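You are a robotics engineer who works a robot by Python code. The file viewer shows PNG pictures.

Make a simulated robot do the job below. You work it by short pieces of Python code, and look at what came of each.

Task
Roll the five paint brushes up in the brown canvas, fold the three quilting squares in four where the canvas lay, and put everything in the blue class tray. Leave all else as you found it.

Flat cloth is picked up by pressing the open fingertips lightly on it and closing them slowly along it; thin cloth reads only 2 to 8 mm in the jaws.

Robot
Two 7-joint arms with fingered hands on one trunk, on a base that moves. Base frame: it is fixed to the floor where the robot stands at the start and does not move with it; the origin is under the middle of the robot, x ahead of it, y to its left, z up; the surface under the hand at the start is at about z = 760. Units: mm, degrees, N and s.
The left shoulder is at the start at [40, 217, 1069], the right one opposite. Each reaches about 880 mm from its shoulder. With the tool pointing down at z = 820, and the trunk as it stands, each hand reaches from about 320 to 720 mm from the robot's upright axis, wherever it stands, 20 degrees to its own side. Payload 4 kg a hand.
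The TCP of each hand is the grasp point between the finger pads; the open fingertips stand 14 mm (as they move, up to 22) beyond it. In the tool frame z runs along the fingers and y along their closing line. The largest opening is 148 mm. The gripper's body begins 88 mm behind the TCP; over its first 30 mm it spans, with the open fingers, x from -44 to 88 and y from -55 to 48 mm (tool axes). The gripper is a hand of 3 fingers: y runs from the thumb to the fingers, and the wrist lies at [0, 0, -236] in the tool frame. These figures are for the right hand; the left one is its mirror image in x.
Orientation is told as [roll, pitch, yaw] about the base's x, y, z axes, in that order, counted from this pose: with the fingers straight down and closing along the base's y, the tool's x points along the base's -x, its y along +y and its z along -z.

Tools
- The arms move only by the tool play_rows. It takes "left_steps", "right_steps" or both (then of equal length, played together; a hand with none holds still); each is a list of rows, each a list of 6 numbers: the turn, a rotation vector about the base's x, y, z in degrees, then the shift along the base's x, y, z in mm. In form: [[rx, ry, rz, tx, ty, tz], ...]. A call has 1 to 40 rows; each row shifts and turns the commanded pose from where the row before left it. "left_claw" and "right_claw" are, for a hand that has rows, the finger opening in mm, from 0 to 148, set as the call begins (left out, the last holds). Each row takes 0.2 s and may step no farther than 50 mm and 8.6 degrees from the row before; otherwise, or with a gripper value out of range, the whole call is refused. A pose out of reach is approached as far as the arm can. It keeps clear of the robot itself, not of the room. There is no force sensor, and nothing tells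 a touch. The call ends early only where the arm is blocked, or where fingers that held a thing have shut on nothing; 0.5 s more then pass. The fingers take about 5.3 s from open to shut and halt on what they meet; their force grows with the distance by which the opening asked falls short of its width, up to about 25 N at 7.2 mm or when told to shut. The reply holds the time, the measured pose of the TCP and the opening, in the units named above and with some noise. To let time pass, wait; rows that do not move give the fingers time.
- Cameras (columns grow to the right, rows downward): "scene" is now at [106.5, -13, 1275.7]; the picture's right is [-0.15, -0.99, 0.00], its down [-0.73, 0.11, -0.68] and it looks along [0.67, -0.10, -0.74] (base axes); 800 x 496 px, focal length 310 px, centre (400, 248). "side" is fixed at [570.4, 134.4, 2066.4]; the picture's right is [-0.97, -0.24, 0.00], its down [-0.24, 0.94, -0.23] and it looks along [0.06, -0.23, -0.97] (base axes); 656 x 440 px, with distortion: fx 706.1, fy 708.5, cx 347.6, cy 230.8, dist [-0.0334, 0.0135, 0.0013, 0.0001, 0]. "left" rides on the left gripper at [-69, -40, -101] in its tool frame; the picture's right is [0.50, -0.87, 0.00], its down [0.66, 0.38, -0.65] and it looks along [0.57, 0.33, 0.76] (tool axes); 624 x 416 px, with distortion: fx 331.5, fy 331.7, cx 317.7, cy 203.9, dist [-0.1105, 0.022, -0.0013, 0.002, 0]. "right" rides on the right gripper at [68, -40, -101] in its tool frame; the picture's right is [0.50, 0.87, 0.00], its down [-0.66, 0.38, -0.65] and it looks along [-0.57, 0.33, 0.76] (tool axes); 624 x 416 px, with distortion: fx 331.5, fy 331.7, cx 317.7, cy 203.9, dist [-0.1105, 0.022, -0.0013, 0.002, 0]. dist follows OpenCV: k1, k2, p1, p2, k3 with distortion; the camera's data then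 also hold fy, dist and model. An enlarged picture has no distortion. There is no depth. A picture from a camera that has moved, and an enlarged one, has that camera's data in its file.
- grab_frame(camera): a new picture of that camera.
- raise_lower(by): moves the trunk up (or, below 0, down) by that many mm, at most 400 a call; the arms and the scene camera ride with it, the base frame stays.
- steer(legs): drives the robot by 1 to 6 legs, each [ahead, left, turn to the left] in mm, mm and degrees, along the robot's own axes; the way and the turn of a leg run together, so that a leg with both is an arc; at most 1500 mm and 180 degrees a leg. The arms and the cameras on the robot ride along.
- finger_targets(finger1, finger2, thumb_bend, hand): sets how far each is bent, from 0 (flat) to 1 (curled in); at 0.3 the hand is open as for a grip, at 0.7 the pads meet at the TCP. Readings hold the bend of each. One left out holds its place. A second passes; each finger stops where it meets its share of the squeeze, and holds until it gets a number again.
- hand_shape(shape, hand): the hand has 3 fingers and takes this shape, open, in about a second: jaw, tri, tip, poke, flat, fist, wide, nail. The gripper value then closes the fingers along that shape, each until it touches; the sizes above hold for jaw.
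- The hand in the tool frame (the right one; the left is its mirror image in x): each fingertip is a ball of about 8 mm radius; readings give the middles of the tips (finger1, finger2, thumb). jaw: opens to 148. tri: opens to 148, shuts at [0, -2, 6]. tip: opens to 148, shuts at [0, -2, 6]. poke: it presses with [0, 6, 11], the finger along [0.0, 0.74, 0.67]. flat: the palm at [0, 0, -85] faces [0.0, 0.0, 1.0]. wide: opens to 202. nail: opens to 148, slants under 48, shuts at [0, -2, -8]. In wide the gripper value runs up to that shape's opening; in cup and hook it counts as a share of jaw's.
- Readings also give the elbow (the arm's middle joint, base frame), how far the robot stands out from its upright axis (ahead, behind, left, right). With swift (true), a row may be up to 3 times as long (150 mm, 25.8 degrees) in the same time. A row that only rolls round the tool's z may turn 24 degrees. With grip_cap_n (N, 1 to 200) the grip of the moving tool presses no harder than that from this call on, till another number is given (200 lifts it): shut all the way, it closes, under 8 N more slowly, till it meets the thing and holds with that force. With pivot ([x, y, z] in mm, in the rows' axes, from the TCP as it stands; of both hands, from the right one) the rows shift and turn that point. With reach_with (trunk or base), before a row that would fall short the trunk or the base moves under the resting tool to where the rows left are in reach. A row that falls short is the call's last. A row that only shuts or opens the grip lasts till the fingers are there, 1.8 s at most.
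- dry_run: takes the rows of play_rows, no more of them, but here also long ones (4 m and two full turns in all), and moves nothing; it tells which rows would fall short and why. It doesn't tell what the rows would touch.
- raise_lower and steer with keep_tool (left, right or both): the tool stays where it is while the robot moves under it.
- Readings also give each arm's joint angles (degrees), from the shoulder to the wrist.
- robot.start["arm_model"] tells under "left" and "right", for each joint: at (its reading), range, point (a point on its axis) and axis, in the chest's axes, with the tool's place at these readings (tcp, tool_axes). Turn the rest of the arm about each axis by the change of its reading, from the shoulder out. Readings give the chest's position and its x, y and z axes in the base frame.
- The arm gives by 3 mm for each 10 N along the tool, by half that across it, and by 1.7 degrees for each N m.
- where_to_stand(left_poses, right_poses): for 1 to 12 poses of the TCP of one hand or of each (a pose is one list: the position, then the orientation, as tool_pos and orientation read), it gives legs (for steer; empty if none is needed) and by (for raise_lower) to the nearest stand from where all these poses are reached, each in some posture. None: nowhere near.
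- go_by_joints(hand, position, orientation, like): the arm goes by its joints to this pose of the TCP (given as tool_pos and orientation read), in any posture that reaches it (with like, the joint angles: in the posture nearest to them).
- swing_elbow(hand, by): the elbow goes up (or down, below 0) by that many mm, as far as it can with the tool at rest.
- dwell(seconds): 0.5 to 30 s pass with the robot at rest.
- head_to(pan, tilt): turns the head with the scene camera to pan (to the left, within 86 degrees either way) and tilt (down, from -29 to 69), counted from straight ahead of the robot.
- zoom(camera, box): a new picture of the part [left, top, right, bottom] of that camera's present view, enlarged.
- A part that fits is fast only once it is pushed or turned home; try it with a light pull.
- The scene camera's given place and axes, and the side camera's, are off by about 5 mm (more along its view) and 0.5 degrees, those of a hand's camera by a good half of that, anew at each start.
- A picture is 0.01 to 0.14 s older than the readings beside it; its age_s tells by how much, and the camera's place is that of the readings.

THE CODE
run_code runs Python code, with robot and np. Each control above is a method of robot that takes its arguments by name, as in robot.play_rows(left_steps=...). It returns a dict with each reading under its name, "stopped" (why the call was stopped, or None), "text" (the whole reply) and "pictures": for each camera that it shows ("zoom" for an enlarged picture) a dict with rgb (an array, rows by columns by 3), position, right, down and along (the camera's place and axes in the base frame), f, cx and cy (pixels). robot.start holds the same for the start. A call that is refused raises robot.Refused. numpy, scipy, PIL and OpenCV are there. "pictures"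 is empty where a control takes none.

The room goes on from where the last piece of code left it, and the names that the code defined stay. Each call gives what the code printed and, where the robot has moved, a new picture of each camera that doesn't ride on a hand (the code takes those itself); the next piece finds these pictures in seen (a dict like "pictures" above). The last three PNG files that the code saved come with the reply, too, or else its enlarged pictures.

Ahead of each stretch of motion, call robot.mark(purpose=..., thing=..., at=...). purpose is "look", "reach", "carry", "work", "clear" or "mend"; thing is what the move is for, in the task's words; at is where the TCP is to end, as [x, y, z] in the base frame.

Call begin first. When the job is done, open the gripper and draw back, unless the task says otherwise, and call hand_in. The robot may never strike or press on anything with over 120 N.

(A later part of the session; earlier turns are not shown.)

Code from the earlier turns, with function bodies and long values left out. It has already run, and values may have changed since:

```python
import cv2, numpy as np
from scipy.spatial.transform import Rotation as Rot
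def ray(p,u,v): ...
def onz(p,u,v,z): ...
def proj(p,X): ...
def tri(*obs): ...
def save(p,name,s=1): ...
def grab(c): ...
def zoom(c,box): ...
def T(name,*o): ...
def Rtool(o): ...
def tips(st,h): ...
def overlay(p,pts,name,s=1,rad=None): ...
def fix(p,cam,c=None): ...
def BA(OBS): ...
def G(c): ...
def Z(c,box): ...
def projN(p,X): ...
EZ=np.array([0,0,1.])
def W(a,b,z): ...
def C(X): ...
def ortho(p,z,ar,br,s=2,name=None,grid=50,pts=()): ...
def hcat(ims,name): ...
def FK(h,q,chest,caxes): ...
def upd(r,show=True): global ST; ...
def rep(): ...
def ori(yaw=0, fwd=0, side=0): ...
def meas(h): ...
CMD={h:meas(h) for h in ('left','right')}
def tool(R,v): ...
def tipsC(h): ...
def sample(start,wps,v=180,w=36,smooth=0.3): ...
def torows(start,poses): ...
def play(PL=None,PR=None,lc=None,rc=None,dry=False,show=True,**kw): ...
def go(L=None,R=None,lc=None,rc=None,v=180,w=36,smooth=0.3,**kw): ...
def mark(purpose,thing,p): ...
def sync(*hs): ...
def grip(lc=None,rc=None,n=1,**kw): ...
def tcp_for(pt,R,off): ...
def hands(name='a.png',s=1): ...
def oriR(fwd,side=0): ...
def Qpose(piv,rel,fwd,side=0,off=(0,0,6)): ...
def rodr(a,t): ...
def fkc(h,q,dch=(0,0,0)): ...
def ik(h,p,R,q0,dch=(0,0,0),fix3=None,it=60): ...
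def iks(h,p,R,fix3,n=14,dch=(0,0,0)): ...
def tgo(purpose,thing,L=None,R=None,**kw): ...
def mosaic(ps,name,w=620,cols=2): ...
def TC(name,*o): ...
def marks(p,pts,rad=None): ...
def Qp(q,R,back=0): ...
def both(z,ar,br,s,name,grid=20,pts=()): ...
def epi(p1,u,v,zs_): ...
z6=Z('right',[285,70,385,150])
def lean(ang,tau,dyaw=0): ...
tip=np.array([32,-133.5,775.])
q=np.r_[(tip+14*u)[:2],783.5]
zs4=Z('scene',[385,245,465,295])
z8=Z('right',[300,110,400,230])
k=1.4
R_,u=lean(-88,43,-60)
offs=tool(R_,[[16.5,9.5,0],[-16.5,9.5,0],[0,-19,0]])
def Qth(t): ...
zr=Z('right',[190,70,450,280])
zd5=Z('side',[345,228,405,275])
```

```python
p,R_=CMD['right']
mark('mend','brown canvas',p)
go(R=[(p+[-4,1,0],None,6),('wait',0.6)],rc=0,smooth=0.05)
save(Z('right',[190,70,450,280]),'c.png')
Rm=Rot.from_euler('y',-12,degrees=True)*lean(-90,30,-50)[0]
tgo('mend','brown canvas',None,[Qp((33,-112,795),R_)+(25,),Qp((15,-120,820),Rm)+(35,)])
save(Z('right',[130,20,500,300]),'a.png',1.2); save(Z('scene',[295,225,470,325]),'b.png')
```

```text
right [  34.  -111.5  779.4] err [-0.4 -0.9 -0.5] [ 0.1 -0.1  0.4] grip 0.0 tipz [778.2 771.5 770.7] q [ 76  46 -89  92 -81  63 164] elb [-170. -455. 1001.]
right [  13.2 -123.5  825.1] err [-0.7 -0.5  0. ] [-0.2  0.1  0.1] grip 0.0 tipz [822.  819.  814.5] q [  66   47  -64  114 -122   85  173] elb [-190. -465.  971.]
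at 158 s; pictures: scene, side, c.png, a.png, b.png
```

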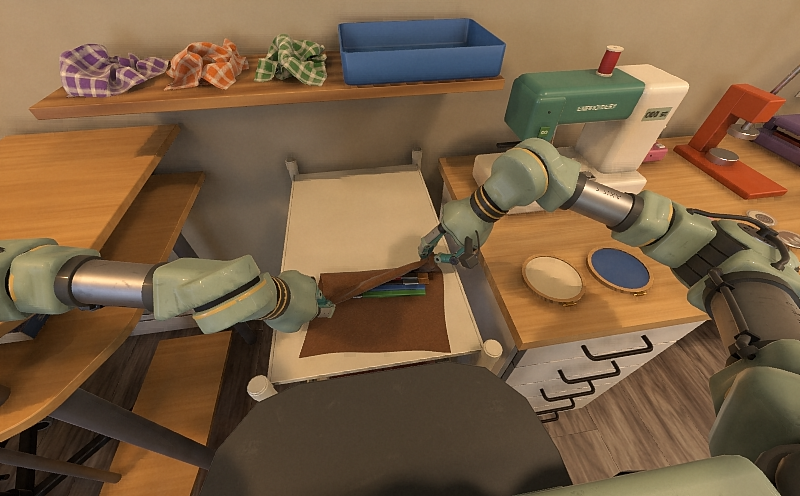

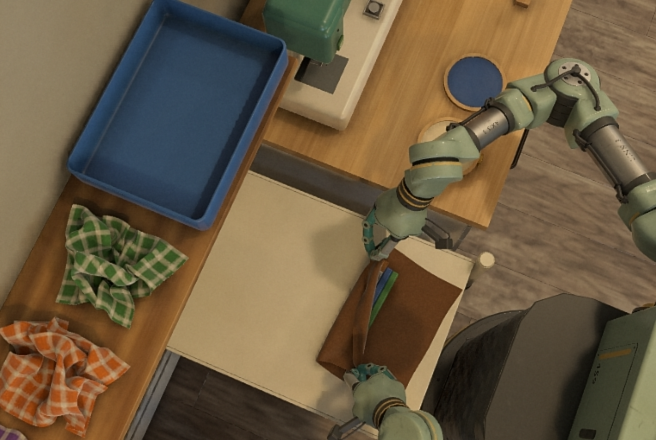

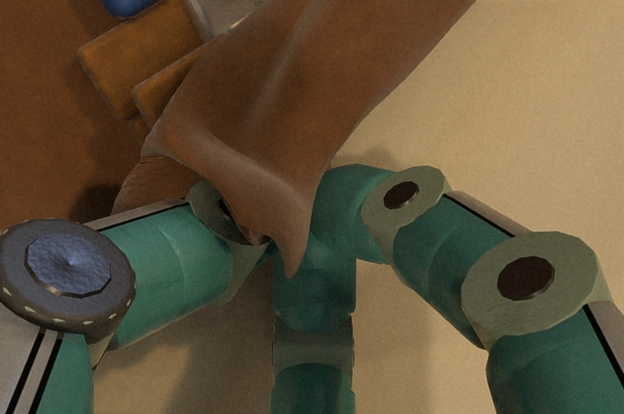

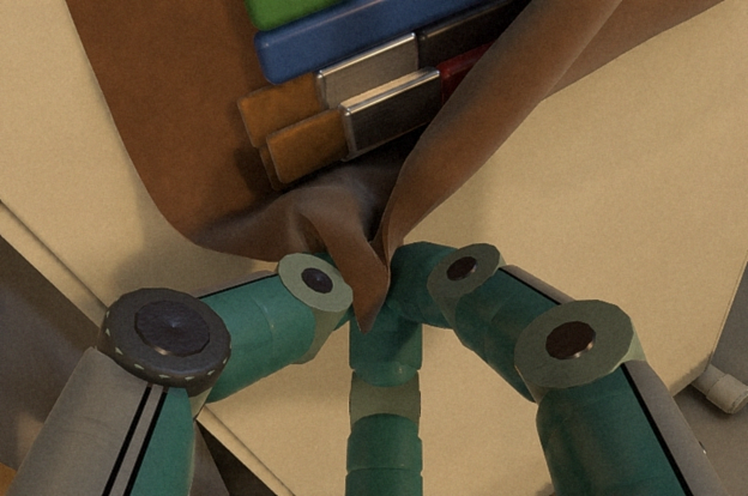

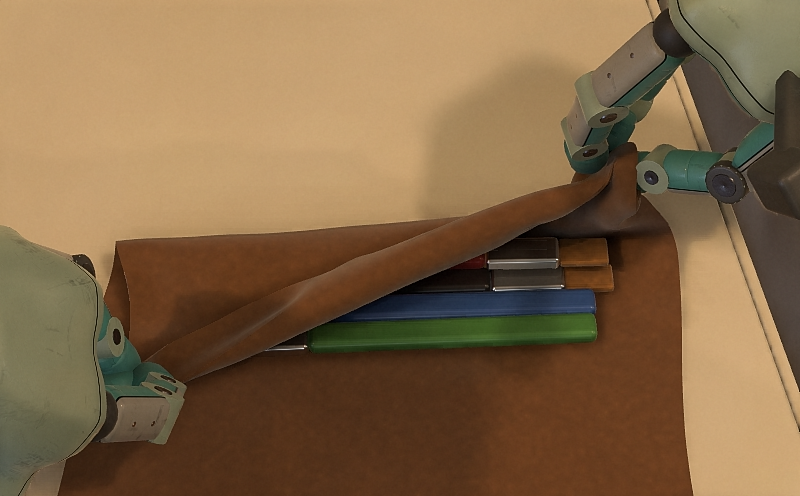

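```python
def Ry_(f): return Rot.from_euler('y',-f,degrees=True)
Rr=[Qp((-12,-126,825),Ry_(18)*lean(-90,26,-30)[0]),Qp((-36,-129,806),Ry_(24)*lean(-90,22,-12)[0]),Qp((-50,-130,781),Ry_(28)*lean(-90,20,-5)[0])]
tgo('work','brown canvas',None,Rr,v=40,w=28)
both(772,(-175,80),(-170,160),2.2,'c.png')
mosaic([G('left'),G('right')],'a.png'); save(Z('scene',[285,235,470,350]),'b.png')
```

```text
right [ -53.9 -132.8  786.1] err [-1.2 -0.7  0.1] [-0.1  0.3 -0. ] grip 0.0 tipz [779.9 783.4 777.6] q [  66   52  -81  139 -158   85  154] elb [-213. -487.  972.]
at 162 s; pictures: scene, side, c.png, a.png, b.png
```

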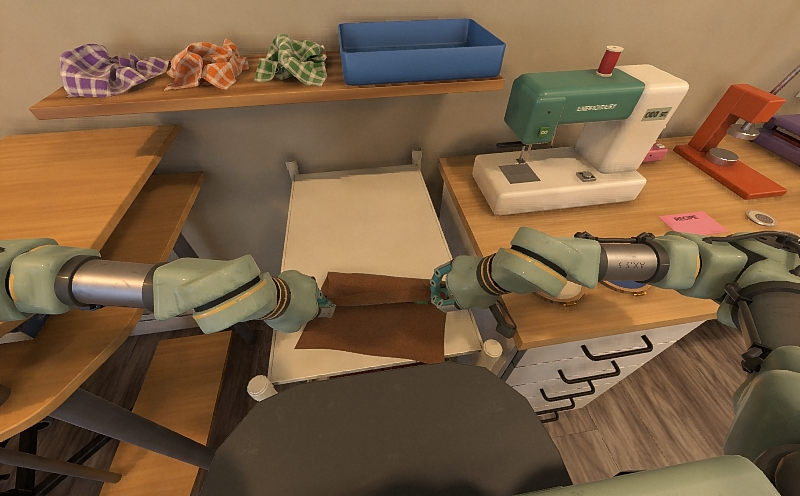

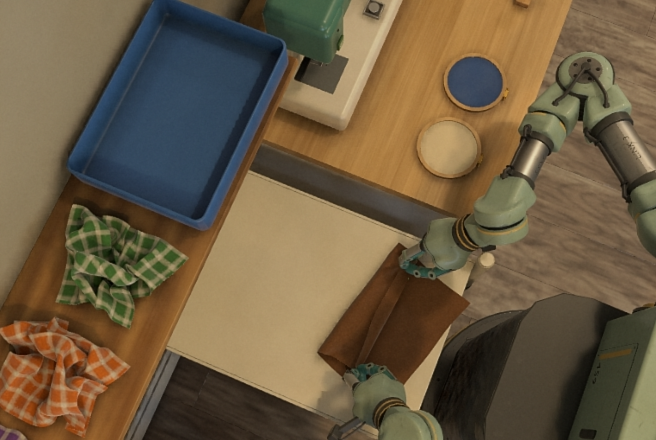

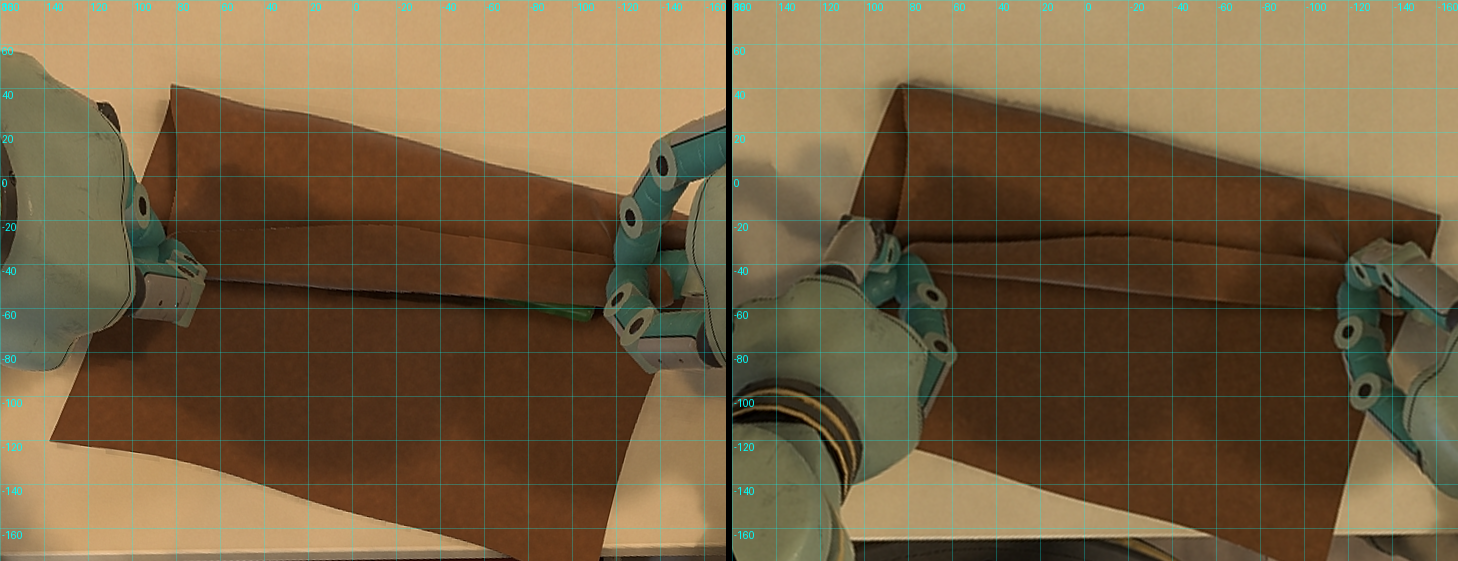

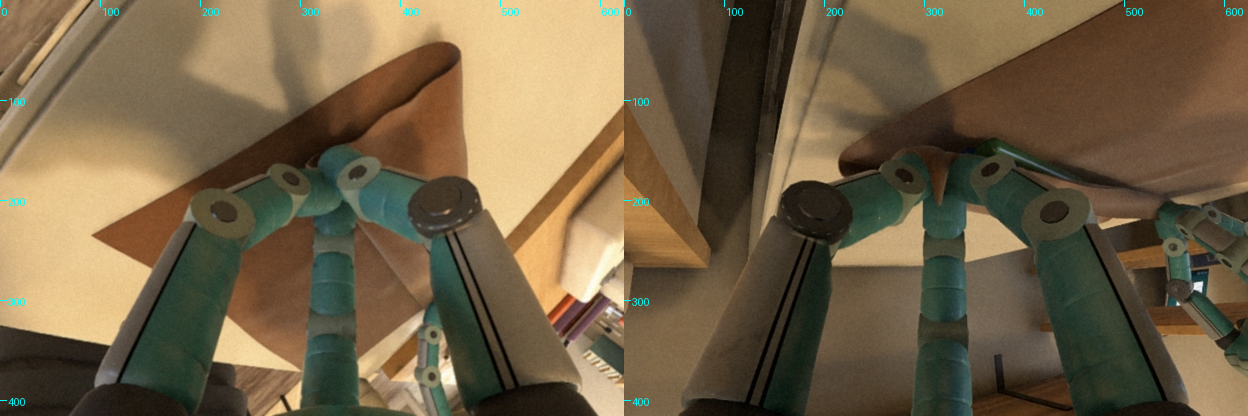

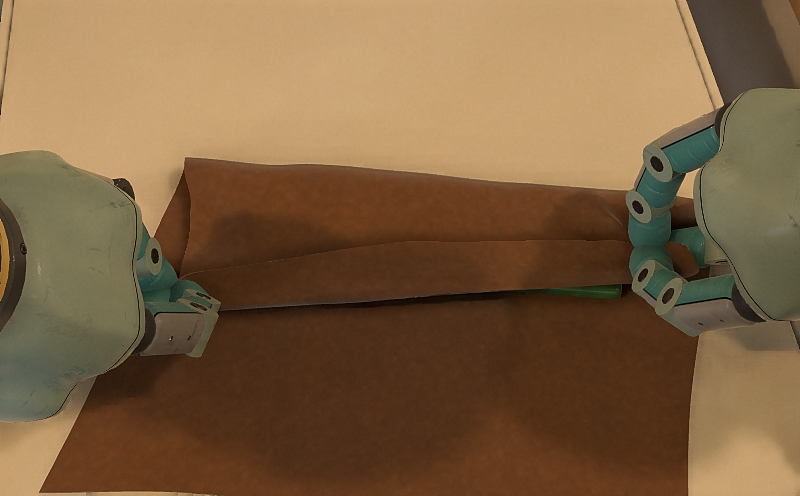

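```python
pL,RL=CMD['left']; pR,RR=CMD['right']
mark('clear','brown canvas',pR+[0,-30,40])
go(L=[(pL+[-3,-2,-3],None,12)],R=[(pR+[0,3,-2],None,12)],smooth=0.1)
tgo('clear','brown canvas',[(pL+[-5,0,-1],None,6),(pL+[-12,14,8],None,20),(pL+[0,20,45],oriR(12,-8),50)],[(pR+[-2,1,2],None,6),(pR+[-8,-18,8],None,20),(pR+[0,-20,45],Ry_(12)*lean(-90,10,25)[0],50)],lc=30,rc=24)
both(772,(-200,70),(-180,160),2.2,'c.png')
mosaic([G('left'),G('right')],'a.png'); save(Z('scene',[285,245,470,365]),'b.png')
```

```text
left [-47.6  92.7 781.8] err [ 0.1  0.1 -0.3] [-0.1  0.1  0.2] grip 0.0 tipz [779.8 777.2 778.1] q [  85   40 -104  137 -160   85   76] elb [-143.  429. 1037.]
right [ -53.4 -130.1  784.3] err [-0.8 -1.   0.3] [-0.1  0.3 -0. ] grip 0.0 tipz [778.1 781.6 775.9] q [  66   52  -81  139 -158   86  154] elb [-211. -484.  970.]
left [-44.4 115.1 830.3] err [0.2 0.5 0.2] [-0.1 -0.2  0.3] grip 30.8 tipz [819.7 825.2 829.5] q [  95   39  -99  127 -128   88   61] elb [-138.  425. 1093.]
right [ -53.5 -152.1  831.2] err [-0.8 -0.1  0.2] [0.  0.1 0.1] grip 23.0 tipz [821.5 829.9 824.2] q [  86   48  -87  130 -132   96  118] elb [-171. -465. 1052.]
at 168 s; pictures: scene, side, c.png, a.png, b.png
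```

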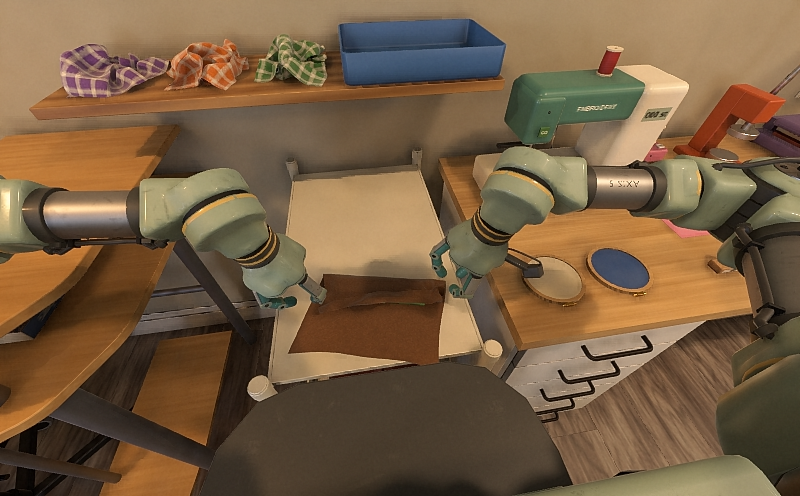

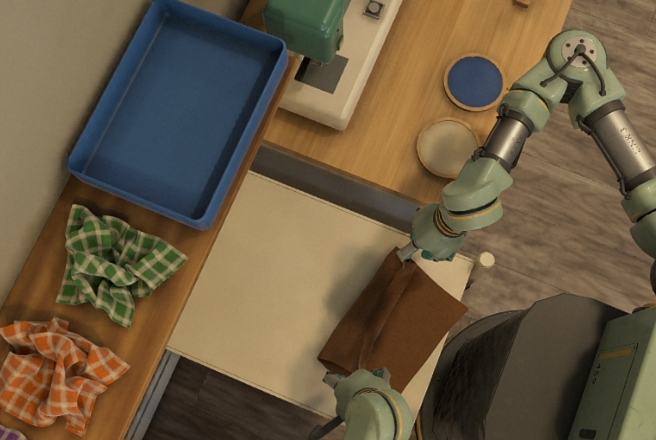

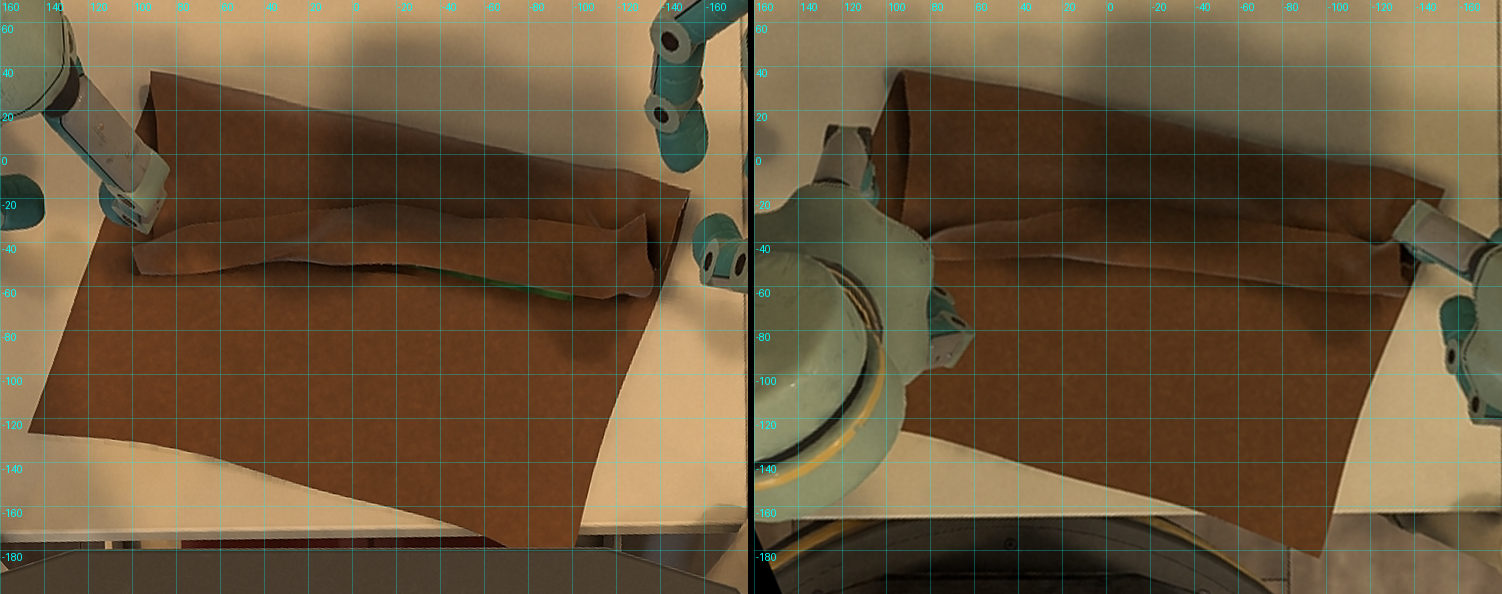

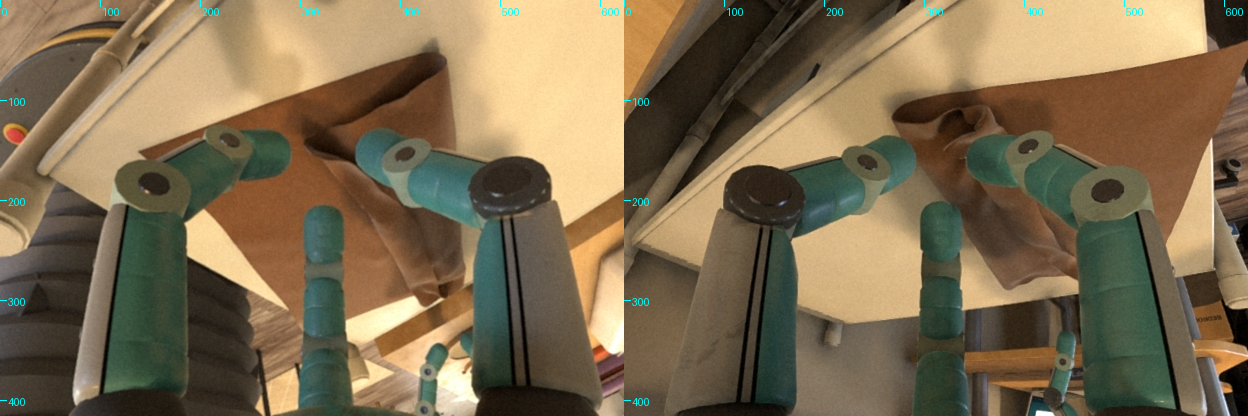

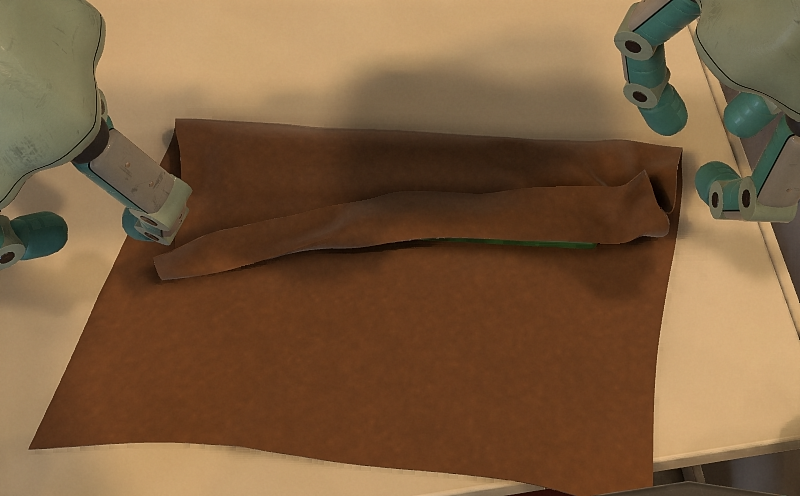

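```python
def feas(h,qp,R,dch=(0,0,0),q3s=(-80,-95,-110,-125,-140)):
    out=[]
    for q3 in q3s:
        p=Qp(qp,R)[0]
        q,e,P=ik(h,p,R,[88,20,q3,90,-125,100,40],dch,q3,it=30)
        if e<1 and q[5]>0: out.append(q3)
    return out
for dz in (-80,0,100):
  for a in (-20,20,60):
    s=''
    for fwd in (-50,-40,-30,30,40,50,60):
        f=feas('left',(a,50,780),ori(88,fwd,-4),(0,0,dz)); s+=f' {fwd}:{(max(f),min(f)) if f else "-"}'
    print(dz,a,s)
```

```text
-80 -20  -50:(-110, -140) -40:(-80, -140) -30:(-80, -140) 30:(-95, -140) 40:(-110, -140) 50:- 60:-
-80 20  -50:- -40:(-95, -140) -30:(-80, -140) 30:(-95, -140) 40:(-110, -140) 50:- 60:-
-80 60  -50:- -40:- -30:(-80, -140) 30:(-80, -140) 40:(-110, -140) 50:- 60:-
0 -20  -50:(-95, -140) -40:(-80, -140) -30:(-80, -140) 30:(-110, -140) 40:- 50:- 60:-
0 20  -50:- -40:(-80, -140) -30:(-80, -140) 30:(-110, -140) 40:(-140, -140) 50:- 60:-
0 60  -50:- -40:- -30:(-80, -140) 30:(-95, -140) 40:(-125, -140) 50:- 60:-
100 -20  -50:- -40:(-80, -140) -30:(-80, -140) 30:- 40:- 50:- 60:-
100 20  -50:- -40:- -30:(-80, -140) 30:(-125, -140) 40:- 50:- 60:-
100 60  -50:- -40:- -30:- 30:(-110, -140) 40:- 50:- 60:-
at 168 s; pictures: none, as the robot has not moved
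```

```python
def chuck(h,phi,tau,psi=0):
    sg=1 if h=='left' else -1
    return Rot.from_euler('z',psi,degrees=True)*Ry_(phi)*lean(90*sg,tau,180)[0]
for tau in (35,45,55,62):
  for a in (-15,40):
    for q3 in (-80,-100,-125):
        q=np.array([88,30,q3,90,-110,80,-50.]); ok=[]
        for phi in range(-40,161,20):
            R=chuck('left',phi,tau); p=np.array([a,45,785.])
            q2,e,P=ik('left',p,R,q,fix3=q3,it=40)
            if e<1: q=q2; ok.append((phi,int(q[4]),int(q[5]),int(q[6]),int(P[3][2]),int(P[5][2])))
        print(tau,a,q3,ok[0] if ok else None,ok[-1] if ok else None,[o[0] for o in ok])
```

```text
35 -15 -80 (-40, -88, 105, -70, 963, 932) (20, -135, 64, -34, 958, 966) [-40, -20, 0, 20]
35 -15 -100 (-40, -68, 93, -73, 1010, 932) (20, -132, 49, -21, 1021, 966) [-40, -20, 0, 20]
35 -15 -125 (-40, -42, 84, -83, 1066, 933) (20, -136, 30, 3, 1104, 966) [-40, -20, 0, 20]
35 40 -80 (-40, -95, 119, -89, 975, 932) (40, -156, 56, -32, 935, 932) [-40, -20, 0, 20, 40]
35 40 -100 (-40, -73, 110, -90, 1004, 932) (40, -161, 46, -12, 996, 932) [-40, -20, 0, 20, 40]
35 40 -125 (-40, -48, 104, -96, 1038, 932) (20, -113, 24, -16, 1107, 966) [-40, -20, 0, 20]
45 -15 -80 (-40, -77, 93, -68, 952, 912) (160, 2, 92, 20, 795, 628) [-40, -20, 0, 20, 40, 160]
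45 -15 -100 (-40, -58, 83, -73, 999, 912) (160, 14, 101, 7, 824, 628) [-40, -20, 0, 20, 160]
45 -15 -125 (-40, -33, 76, -85, 1057, 912) (20, -128, 15, -3, 1082, 941) [-40, -20, 0, 20]
45 40 -80 (-40, -82, 106, -82, 961, 912) (160, 0, 100, 24, 803, 628) [-40, -20, 0, 20, 40, 160]
45 40 -100 (-40, -61, 98, -86, 995, 912) (160, 13, 108, 14, 826, 628) [-40, -20, 0, 20, 40, 160]
45 40 -125 (-40, -36, 93, -94, 1035, 912) (160, 26, 122, 0, 854, 628) [-40, -20, 0, 20, 160]
55 -15 -80 (-40, -67, 83, -68, 940, 888) (160, 0, 82, 28, 814, 658) [-40, -20, 0, 20, 40, 140, 160]
55 -15 -100 (-40, -48, 74, -75, 987, 888) (160, 13, 89, 15, 846, 658) [-40, -20, 0, 20, 40, 140, 160]
55 -15 -125 (-40, -23, 69, -90, 1044, 888) (160, -88, -104, -114, 885, 658) [-40, -20, 0, 20, 40, 60, 80, 100, 120, 140, 160]
55 40 -80 (-40, -70, 95, -79, 947, 888) (160, -129, -90, -94, 820, 658) [-40, -20, 0, 20, 40, 60, 80, 100, 120, 140, 160]
55 40 -100 (-40, -50, 88, -85, 984, 888) (160, -109, -96, -100, 847, 658) [-40, -20, 0, 20, 40, 80, 100, 120, 140, 160]
55 40 -125 (-40, -25, 85, -96, 1028, 888) (160, -83, -109, -101, 880, 658) [-40, -20, 0, 20, 40, 60, 80, 100, 120, 140, 160]
62 -15 -80 (-40, -60, 76, -69, 931, 869) (160, -139, -75, -103, 829, 681) [-40, -20, 0, 20, 40, 60, 80, 100, 120, 140, 160]
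62 -15 -100 (-40, -41, 68, -78, 977, 869) (160, -121, -81, -111, 863, 681) [-40, -20, 0, 20, 40, 60, 80, 100, 120, 140, 160]
62 -15 -125 (-40, -15, 65, -95, 1033, 869) (160, 25, 94, 5, 903, 681) [-40, -20, 0, 20, 100, 120, 140, 160]
62 40 -80 (-40, -62, 88, -79, 936, 869) (160, -137, -83, -93, 833, 681) [-40, -20, 0, 20, 40, 60, 120, 140, 160]
62 40 -100 (-40, -42, 82, -86, 974, 869) (160, -117, -89, -100, 863, 681) [-40, -20, 0, 20, 40, 100, 120, 140, 160]
62 40 -125 (-40, -18, 80, -99, 1020, 870) (160, 24, 101, 12, 899, 681) [-40, -20, 0, 20, 100, 120, 140, 160]
at 168 s; pictures: none, as the robot has not moved
```

```python
zr=Z('right',[250,80,410,190]); zl=Z('left',[270,80,430,190]); zs4=Z('scene',[415,275,455,302]); zs5=Z('scene',[305,290,345,317]); zd5=Z('side',[385,245,425,275])
mosaic([zl,zr],'a.png'); mosaic([zs5,zs4],'b.png'); save(zd5,'c.png')
```

```text
at 168 s; pictures: a.png, b.png, c.png
```

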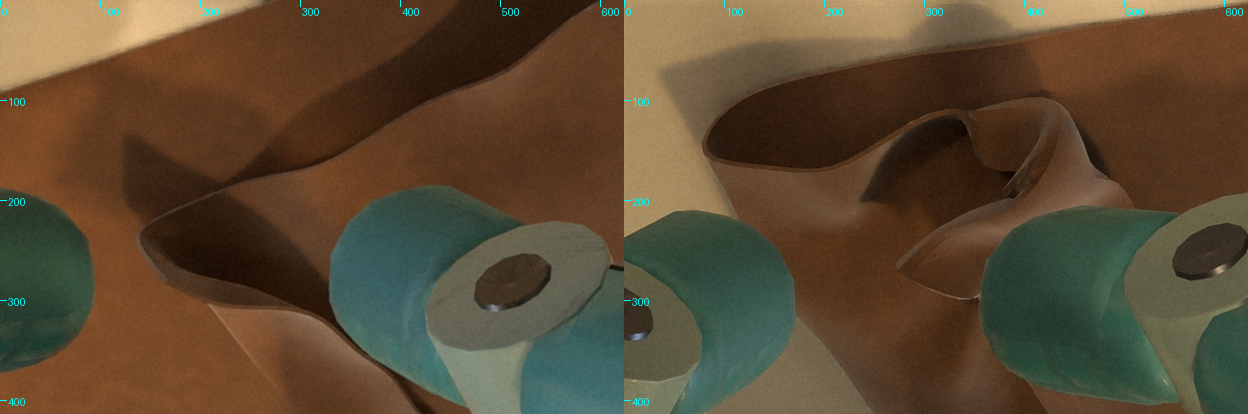

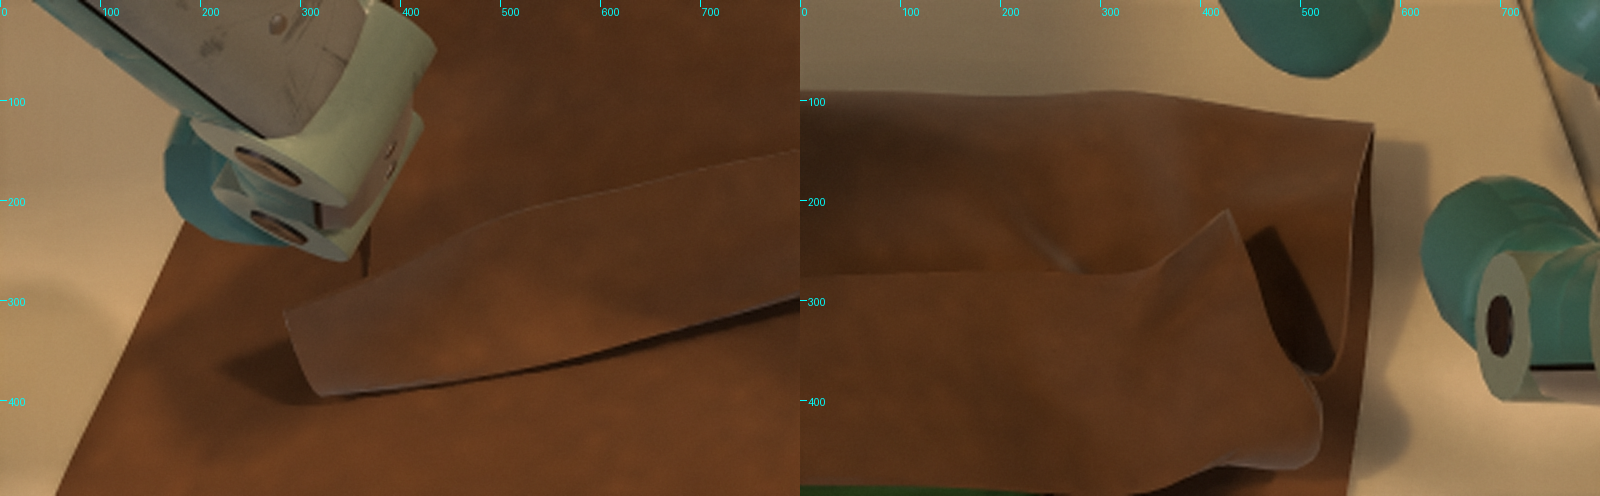

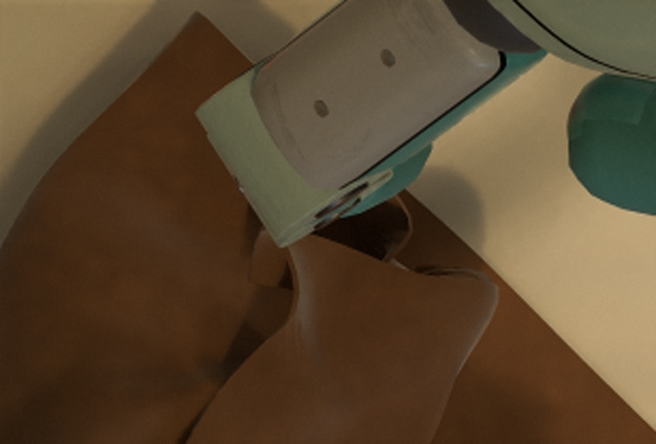

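```python
TC('R tip',(zr,273,268),(zs4,428,210))
TC('R edge kink',(zr,352,297),(zs4,360,266),(zd5,297,300))
TC('R crease end',(zr,425,100),(zs4,505,465),(zd5,497,285))
TC('R loop',(zr,330,112),(zs4,525,375),(zd5,405,215))
TC('L tip',(zl,165,283),(zs5,285,313))
TC('L tip b',(zl,205,303),(zs5,285,313))
TC('L crease end',(zl,140,240),(zs5,320,393))
TC('L tip c',(zl,310,310),(zs5,285,313))
for z in (765,772,780,788): print(z,proj(zl,onz(zs5,285,313,z)),C(onz(zs5,285,313,z)))
```

```text
R tip [ -34.8 -130.   783.6] [0.4, 0.4]
R edge kink [ -42.2 -120.6  785. ] [0.5, 1.1, 1.1]
R crease end [ -63.3 -135.3  770.4] [1.2, 1.3, 1.3]
R loop [ -50.2 -140.   769.3] [0.7, 0.8, 0.4]
L tip [-48.1  97.6 781. ] [0.7, 0.7]
L tip b [-47.1  95.3 783.9] [3.8, 3.8]
L crease end [-49.4  96.3 765.5] [0.9, 0.9]
L tip c [-41.   91.6 786.7] [11.4, 11.4]
765 [174.8 171.8] [-38.2 101.4 765. ]
772 [166.4 219.3] [-42.8  99.9 772. ]
780 [156.4 275.8] [-48.1  98.2 780. ]
788 [146.  334.5] [-53.3  96.5 788. ]
at 168 s; pictures: none, as the robot has not moved
```

```python
sync()
RL=ori(82,0,-8); RR=ori(80,-22,0)
qL=np.array([-45.5,88,775.5]); qR=np.array([-43.5,-126,781.5])
tgo('mend','brown canvas',[Qp(qL+[0,4,30],RL)+(50,),Qp(qL,RL)+(30,)],[Qp(qR+[14,-4,30],RR)+(60,),Qp(qR+[10,-2,4],RR)+(35,),Qp(qR,RR)+(20,)],lc=26,rc=26)
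mosaic([Z('left',[200,70,440,260]),Z('right',[200,70,440,260])],'a.png'); save(Z('scene',[295,255,460,335]),'b.png')
```

```text
left [-46.4  88.8 781. ] err [-0.9  0.  -0.4] [ 0.1 -0.1  0.1] grip 25.5 tipz [772.6 777.8 775.6] q [  90   32 -100  115 -119   86   49] elb [-116.  389. 1065.]
right [ -41.  -126.4  787.1] err [ 0.2 -0.4  0. ] [-0.2  0.1  0.3] grip 25.1 tipz [786.9 783.5 774.4] q [  90   28 -102   92 -105  107   38] elb [-101. -357. 1066.]
at 172 s; pictures: scene, side, a.png, b.png
```

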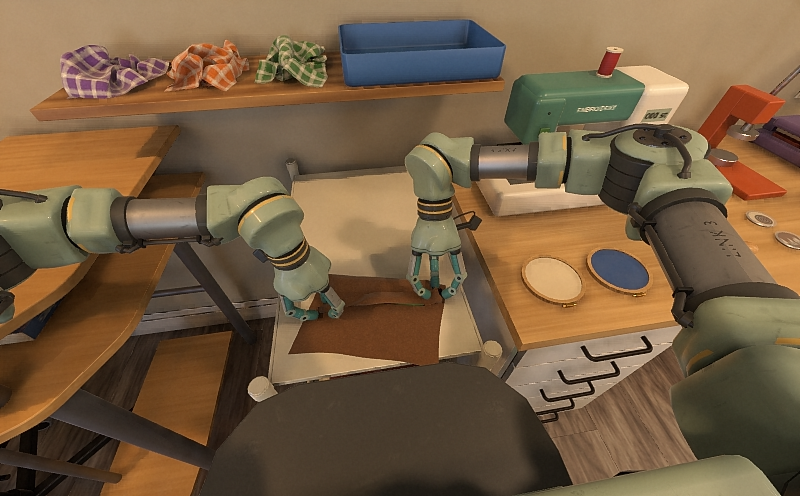

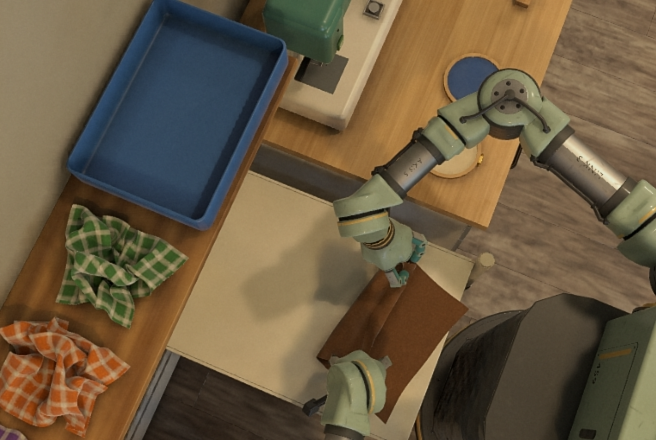

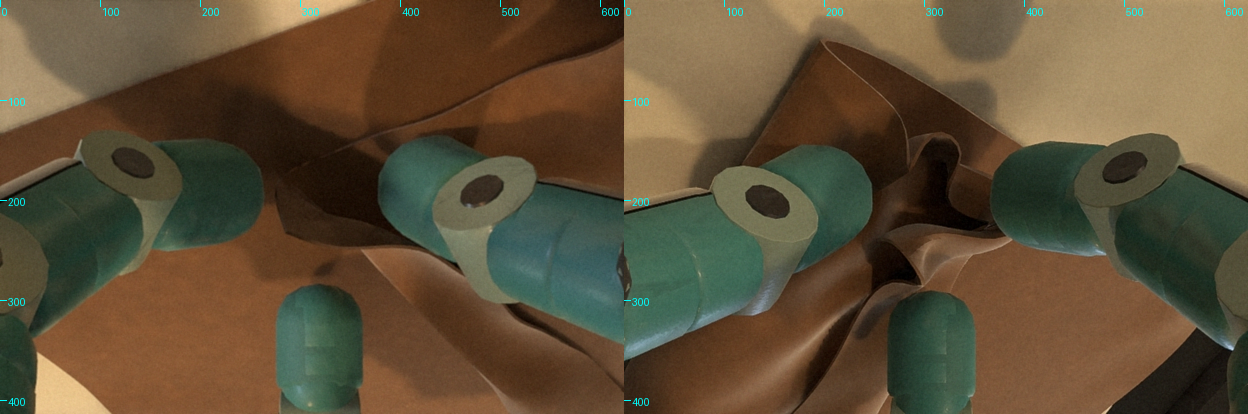

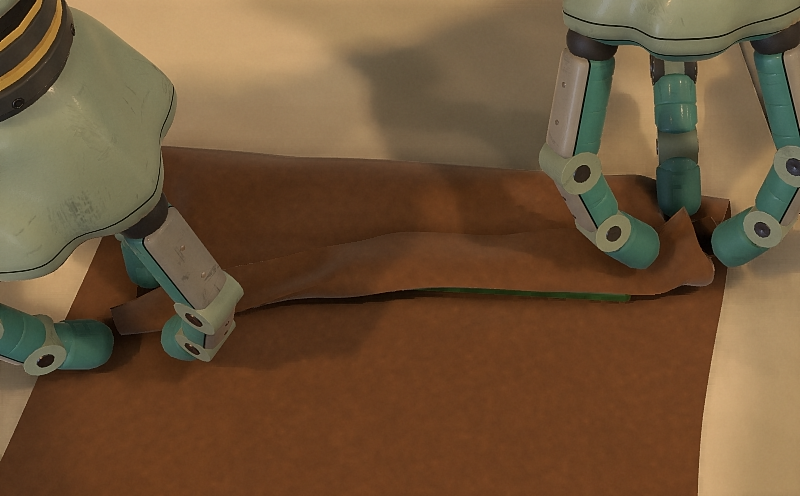

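```python
mark('work','brown canvas',CMD['right'][0])
grip(0,0,n=6)
L=[Qp((-50,91,785),ori(82,12,-8)),Qp((-60,93,781),ori(82,28,-10))]
Rr=[Qp((-58,-127,791),ori(80,0,4)),Qp((-82,-125,783),ori(80,26,8))]
tgo('work','brown canvas',L,Rr,v=30,w=28)
mosaic([Z('left',[200,70,500,330]),Z('right',[140,70,440,330])],'a.png'); both(772,(-200,70),(-180,160),2.2,'c.png')
```

```text
left [-46.5  89.  781. ] err [-1.   0.2 -0.4] [ 0.  -0.1  0.1] grip 0.0 tipz [773.4 774.4 772.8] q [  90   32 -100  115 -119   86   49] elb [-116.  389. 1065.]
right [ -41.5 -126.1  786.9] err [-0.2 -0.1 -0.2] [-0.1  0.1  0.3] grip 0.0 tipz [782.3 782.2 777.1] q [  90   28 -102   92 -105  107   38] elb [-101. -358. 1066.]
left [-63.2  94.  786.4] err [-0.4 -0.1  0.2] [-0.   0.   0.2] grip 0.0 tipz [777.3 777.9 781.7] q [  91   34 -110  140 -163   93   77] elb [-122.  400. 1063.]
right [ -82.8 -126.   787.7] err [ 1.8 -0.2 -0.6] [-0.4  0.4 -0.1] grip 0.0 tipz [778.2 784.  783.9] q [  88   40 -106  144 -162   98   88] elb [-142. -428. 1050.]
at 179 s; pictures: scene, side, a.png, c.png
```

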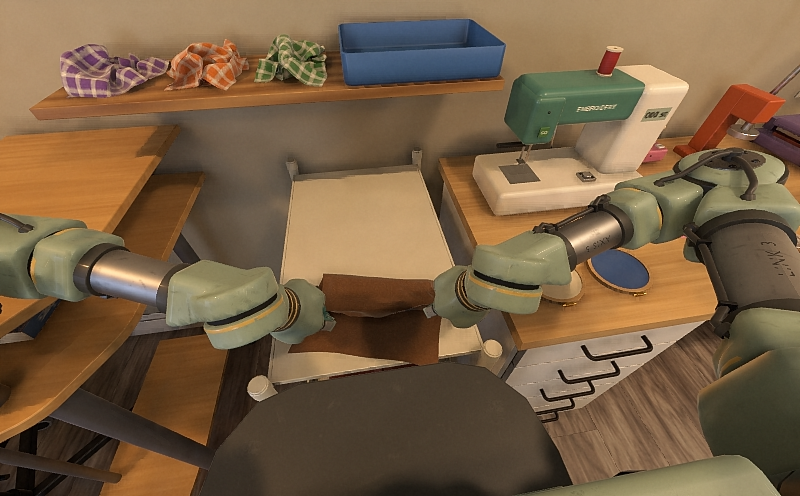

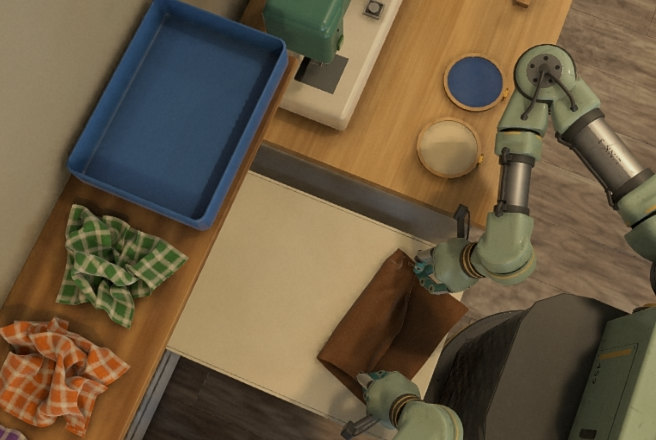

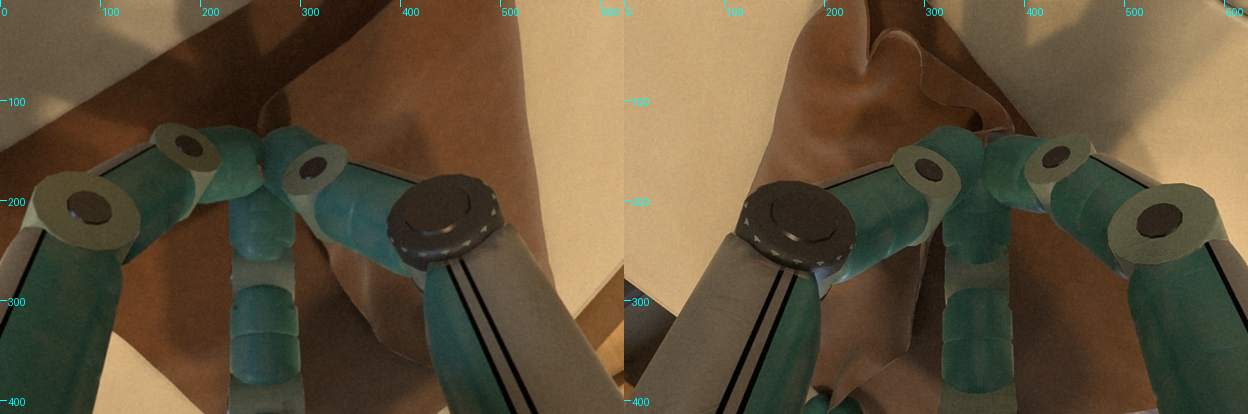

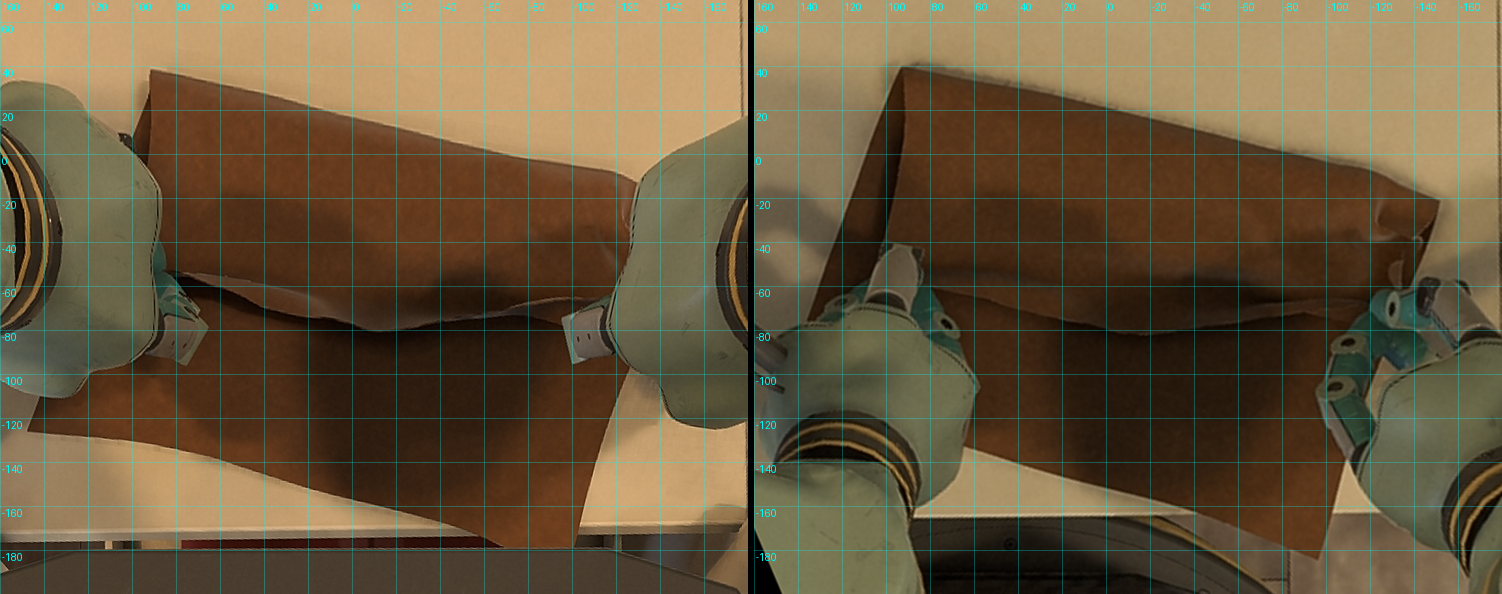

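```python
L=[Qp((-50,97,774.5),ori(82,26,-10))]
Rr=[Qp((-84,-128,775),ori(80,25,8))]
tgo('work','brown canvas',L,Rr,v=20)
L=[Qp((-52,98,775.5),ori(82,26,-10))+(4,),Qp((-62,104,786),ori(82,24,-10))+(20,),Qp((-50,120,825),ori(70,10,-18))+(60,)]
Rr=[Qp((-86,-129,776),ori(80,25,8))+(4,),Qp((-94,-134,786),ori(80,23,8))+(20,),Qp((-75,-145,825),ori(92,10,18))+(60,)]
tgo('clear','brown canvas',L,Rr,lc=30,rc=30)
mosaic([G('left'),G('right')],'a.png'); both(772,(-200,70),(-180,160),2.2,'c.png')
```

```text
left [-53.3  98.2 779.6] err [-0.7  0.1 -0.2] [-0.2 -0.2  0.2] grip 0.0 tipz [770.5 771.2 774.6] q [  90   36 -109  137 -160   89   74] elb [-127.  408. 1059.]
right [ -86.3 -129.4  780.3] err [ 0.2 -0.6 -0.1] [-0.3 -0.1 -0.1] grip 0.0 tipz [770.9 776.6 775.1] q [  87   41 -106  144 -163   98   88] elb [-144. -432. 1044.]
right hand would fall short: row 5 (row 5: joint 4 at its end (1 is at the shoulder); short by 5.0 mm and 0.0 degrees; another posture of the arm reaches the last pose; with reach_with the robot looks for a place from which the rows are in reach)
left fingertips at the last pose, as now bent (base frame): [[559.0, 115.0, 821.0], [552.0, 106.0, 823.0], [564.0, 105.0, 824.0]]
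right fingertips at the last pose, as now bent (base frame): [[490.0, -154.0, 821.0], [494.0, -147.0, 826.0], [502.0, -151.0, 823.0]]
Traceback (most recent call last):
  File "code69", line 7, in <module>
    tgo('clear','brown canvas',L,Rr,lc=30,rc=30)
    ~~~^^^^^^^^^^^^^^^^^^^^^^^^^^^^^^^^^^^^^^^^^
  File "code32", line 8, in tgo
    if 'every row' not in r['text']: print(r['text']); raise RuntimeError('short')
                                                       ^^^^^^^^^^^^^^^^^^^^^^^^^^^
RuntimeError: short
at 184 s; pictures: scene, side
```

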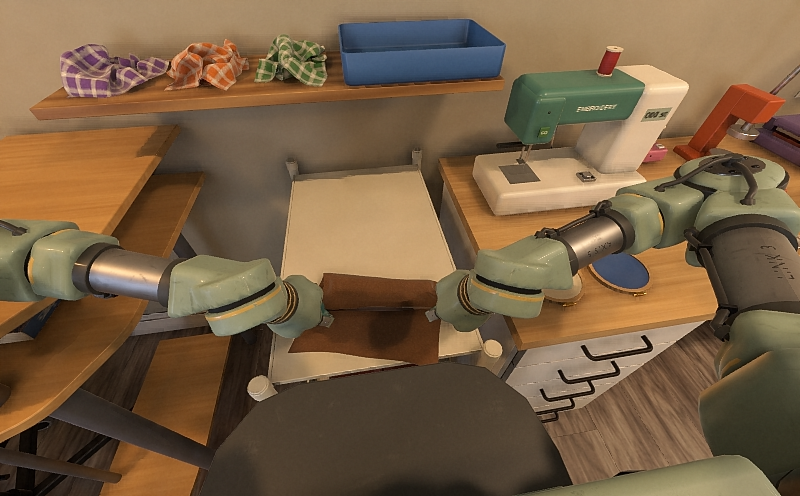

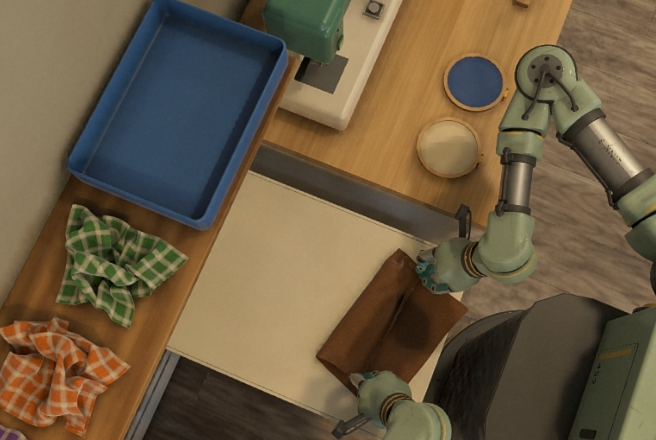

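```python
def chuck(h,phi,tau,psi=0):
    sg=1 if h=='left' else -1
    return Rot.from_euler('z',psi,degrees=True)*Ry_(phi)*lean(90*sg,tau,-60*sg)[0]
def pairpose(h,pc,R,r):
    d=np.array([0.866 if h=='right' else -0.866,-0.5,0])
    return (np.array(pc,float)-tool(R,d*r/2+[0,0,6]),R)
L=[Qp((-52,98,776),ori(82,25,-10))+(3,),Qp((-58,104,788),ori(82,20,-10))+(18,),Qp((-25,100,825),ori(100,5,-22))+(60,)]
Rr=[Qp((-85,-129,776.5),ori(80,24,8))+(3,),Qp((-88,-134,788),ori(80,18,8))+(18,),Qp((-52,-125,825),ori(66,3,22))+(60,)]
tgo('clear','brown canvas',L,Rr,lc=60,rc=60)
mosaic([G('left'),G('right')],'a.png'); both(772,(-200,70),(-180,160),2.2,'c.png')
```

```text
left [-25.6 102.2 830.8] err [-0.1 -0.1  0.3] [0.1 0.1 0.2] grip 60.5 tipz [811.4 837.8 825.2] q [  89   44  -92  118 -112   77   61] elb [-155.  448. 1062.]
right [ -52.1 -128.3  831. ] err [ 0.2 -1.1  0.4] [ 0.  -0.2  0.2] grip 61.5 tipz [814.9 839.9 822.4] q [  86   49  -88  122 -112   81   72] elb [-179. -473. 1051.]
at 187 s; pictures: scene, side, a.png, c.png
```

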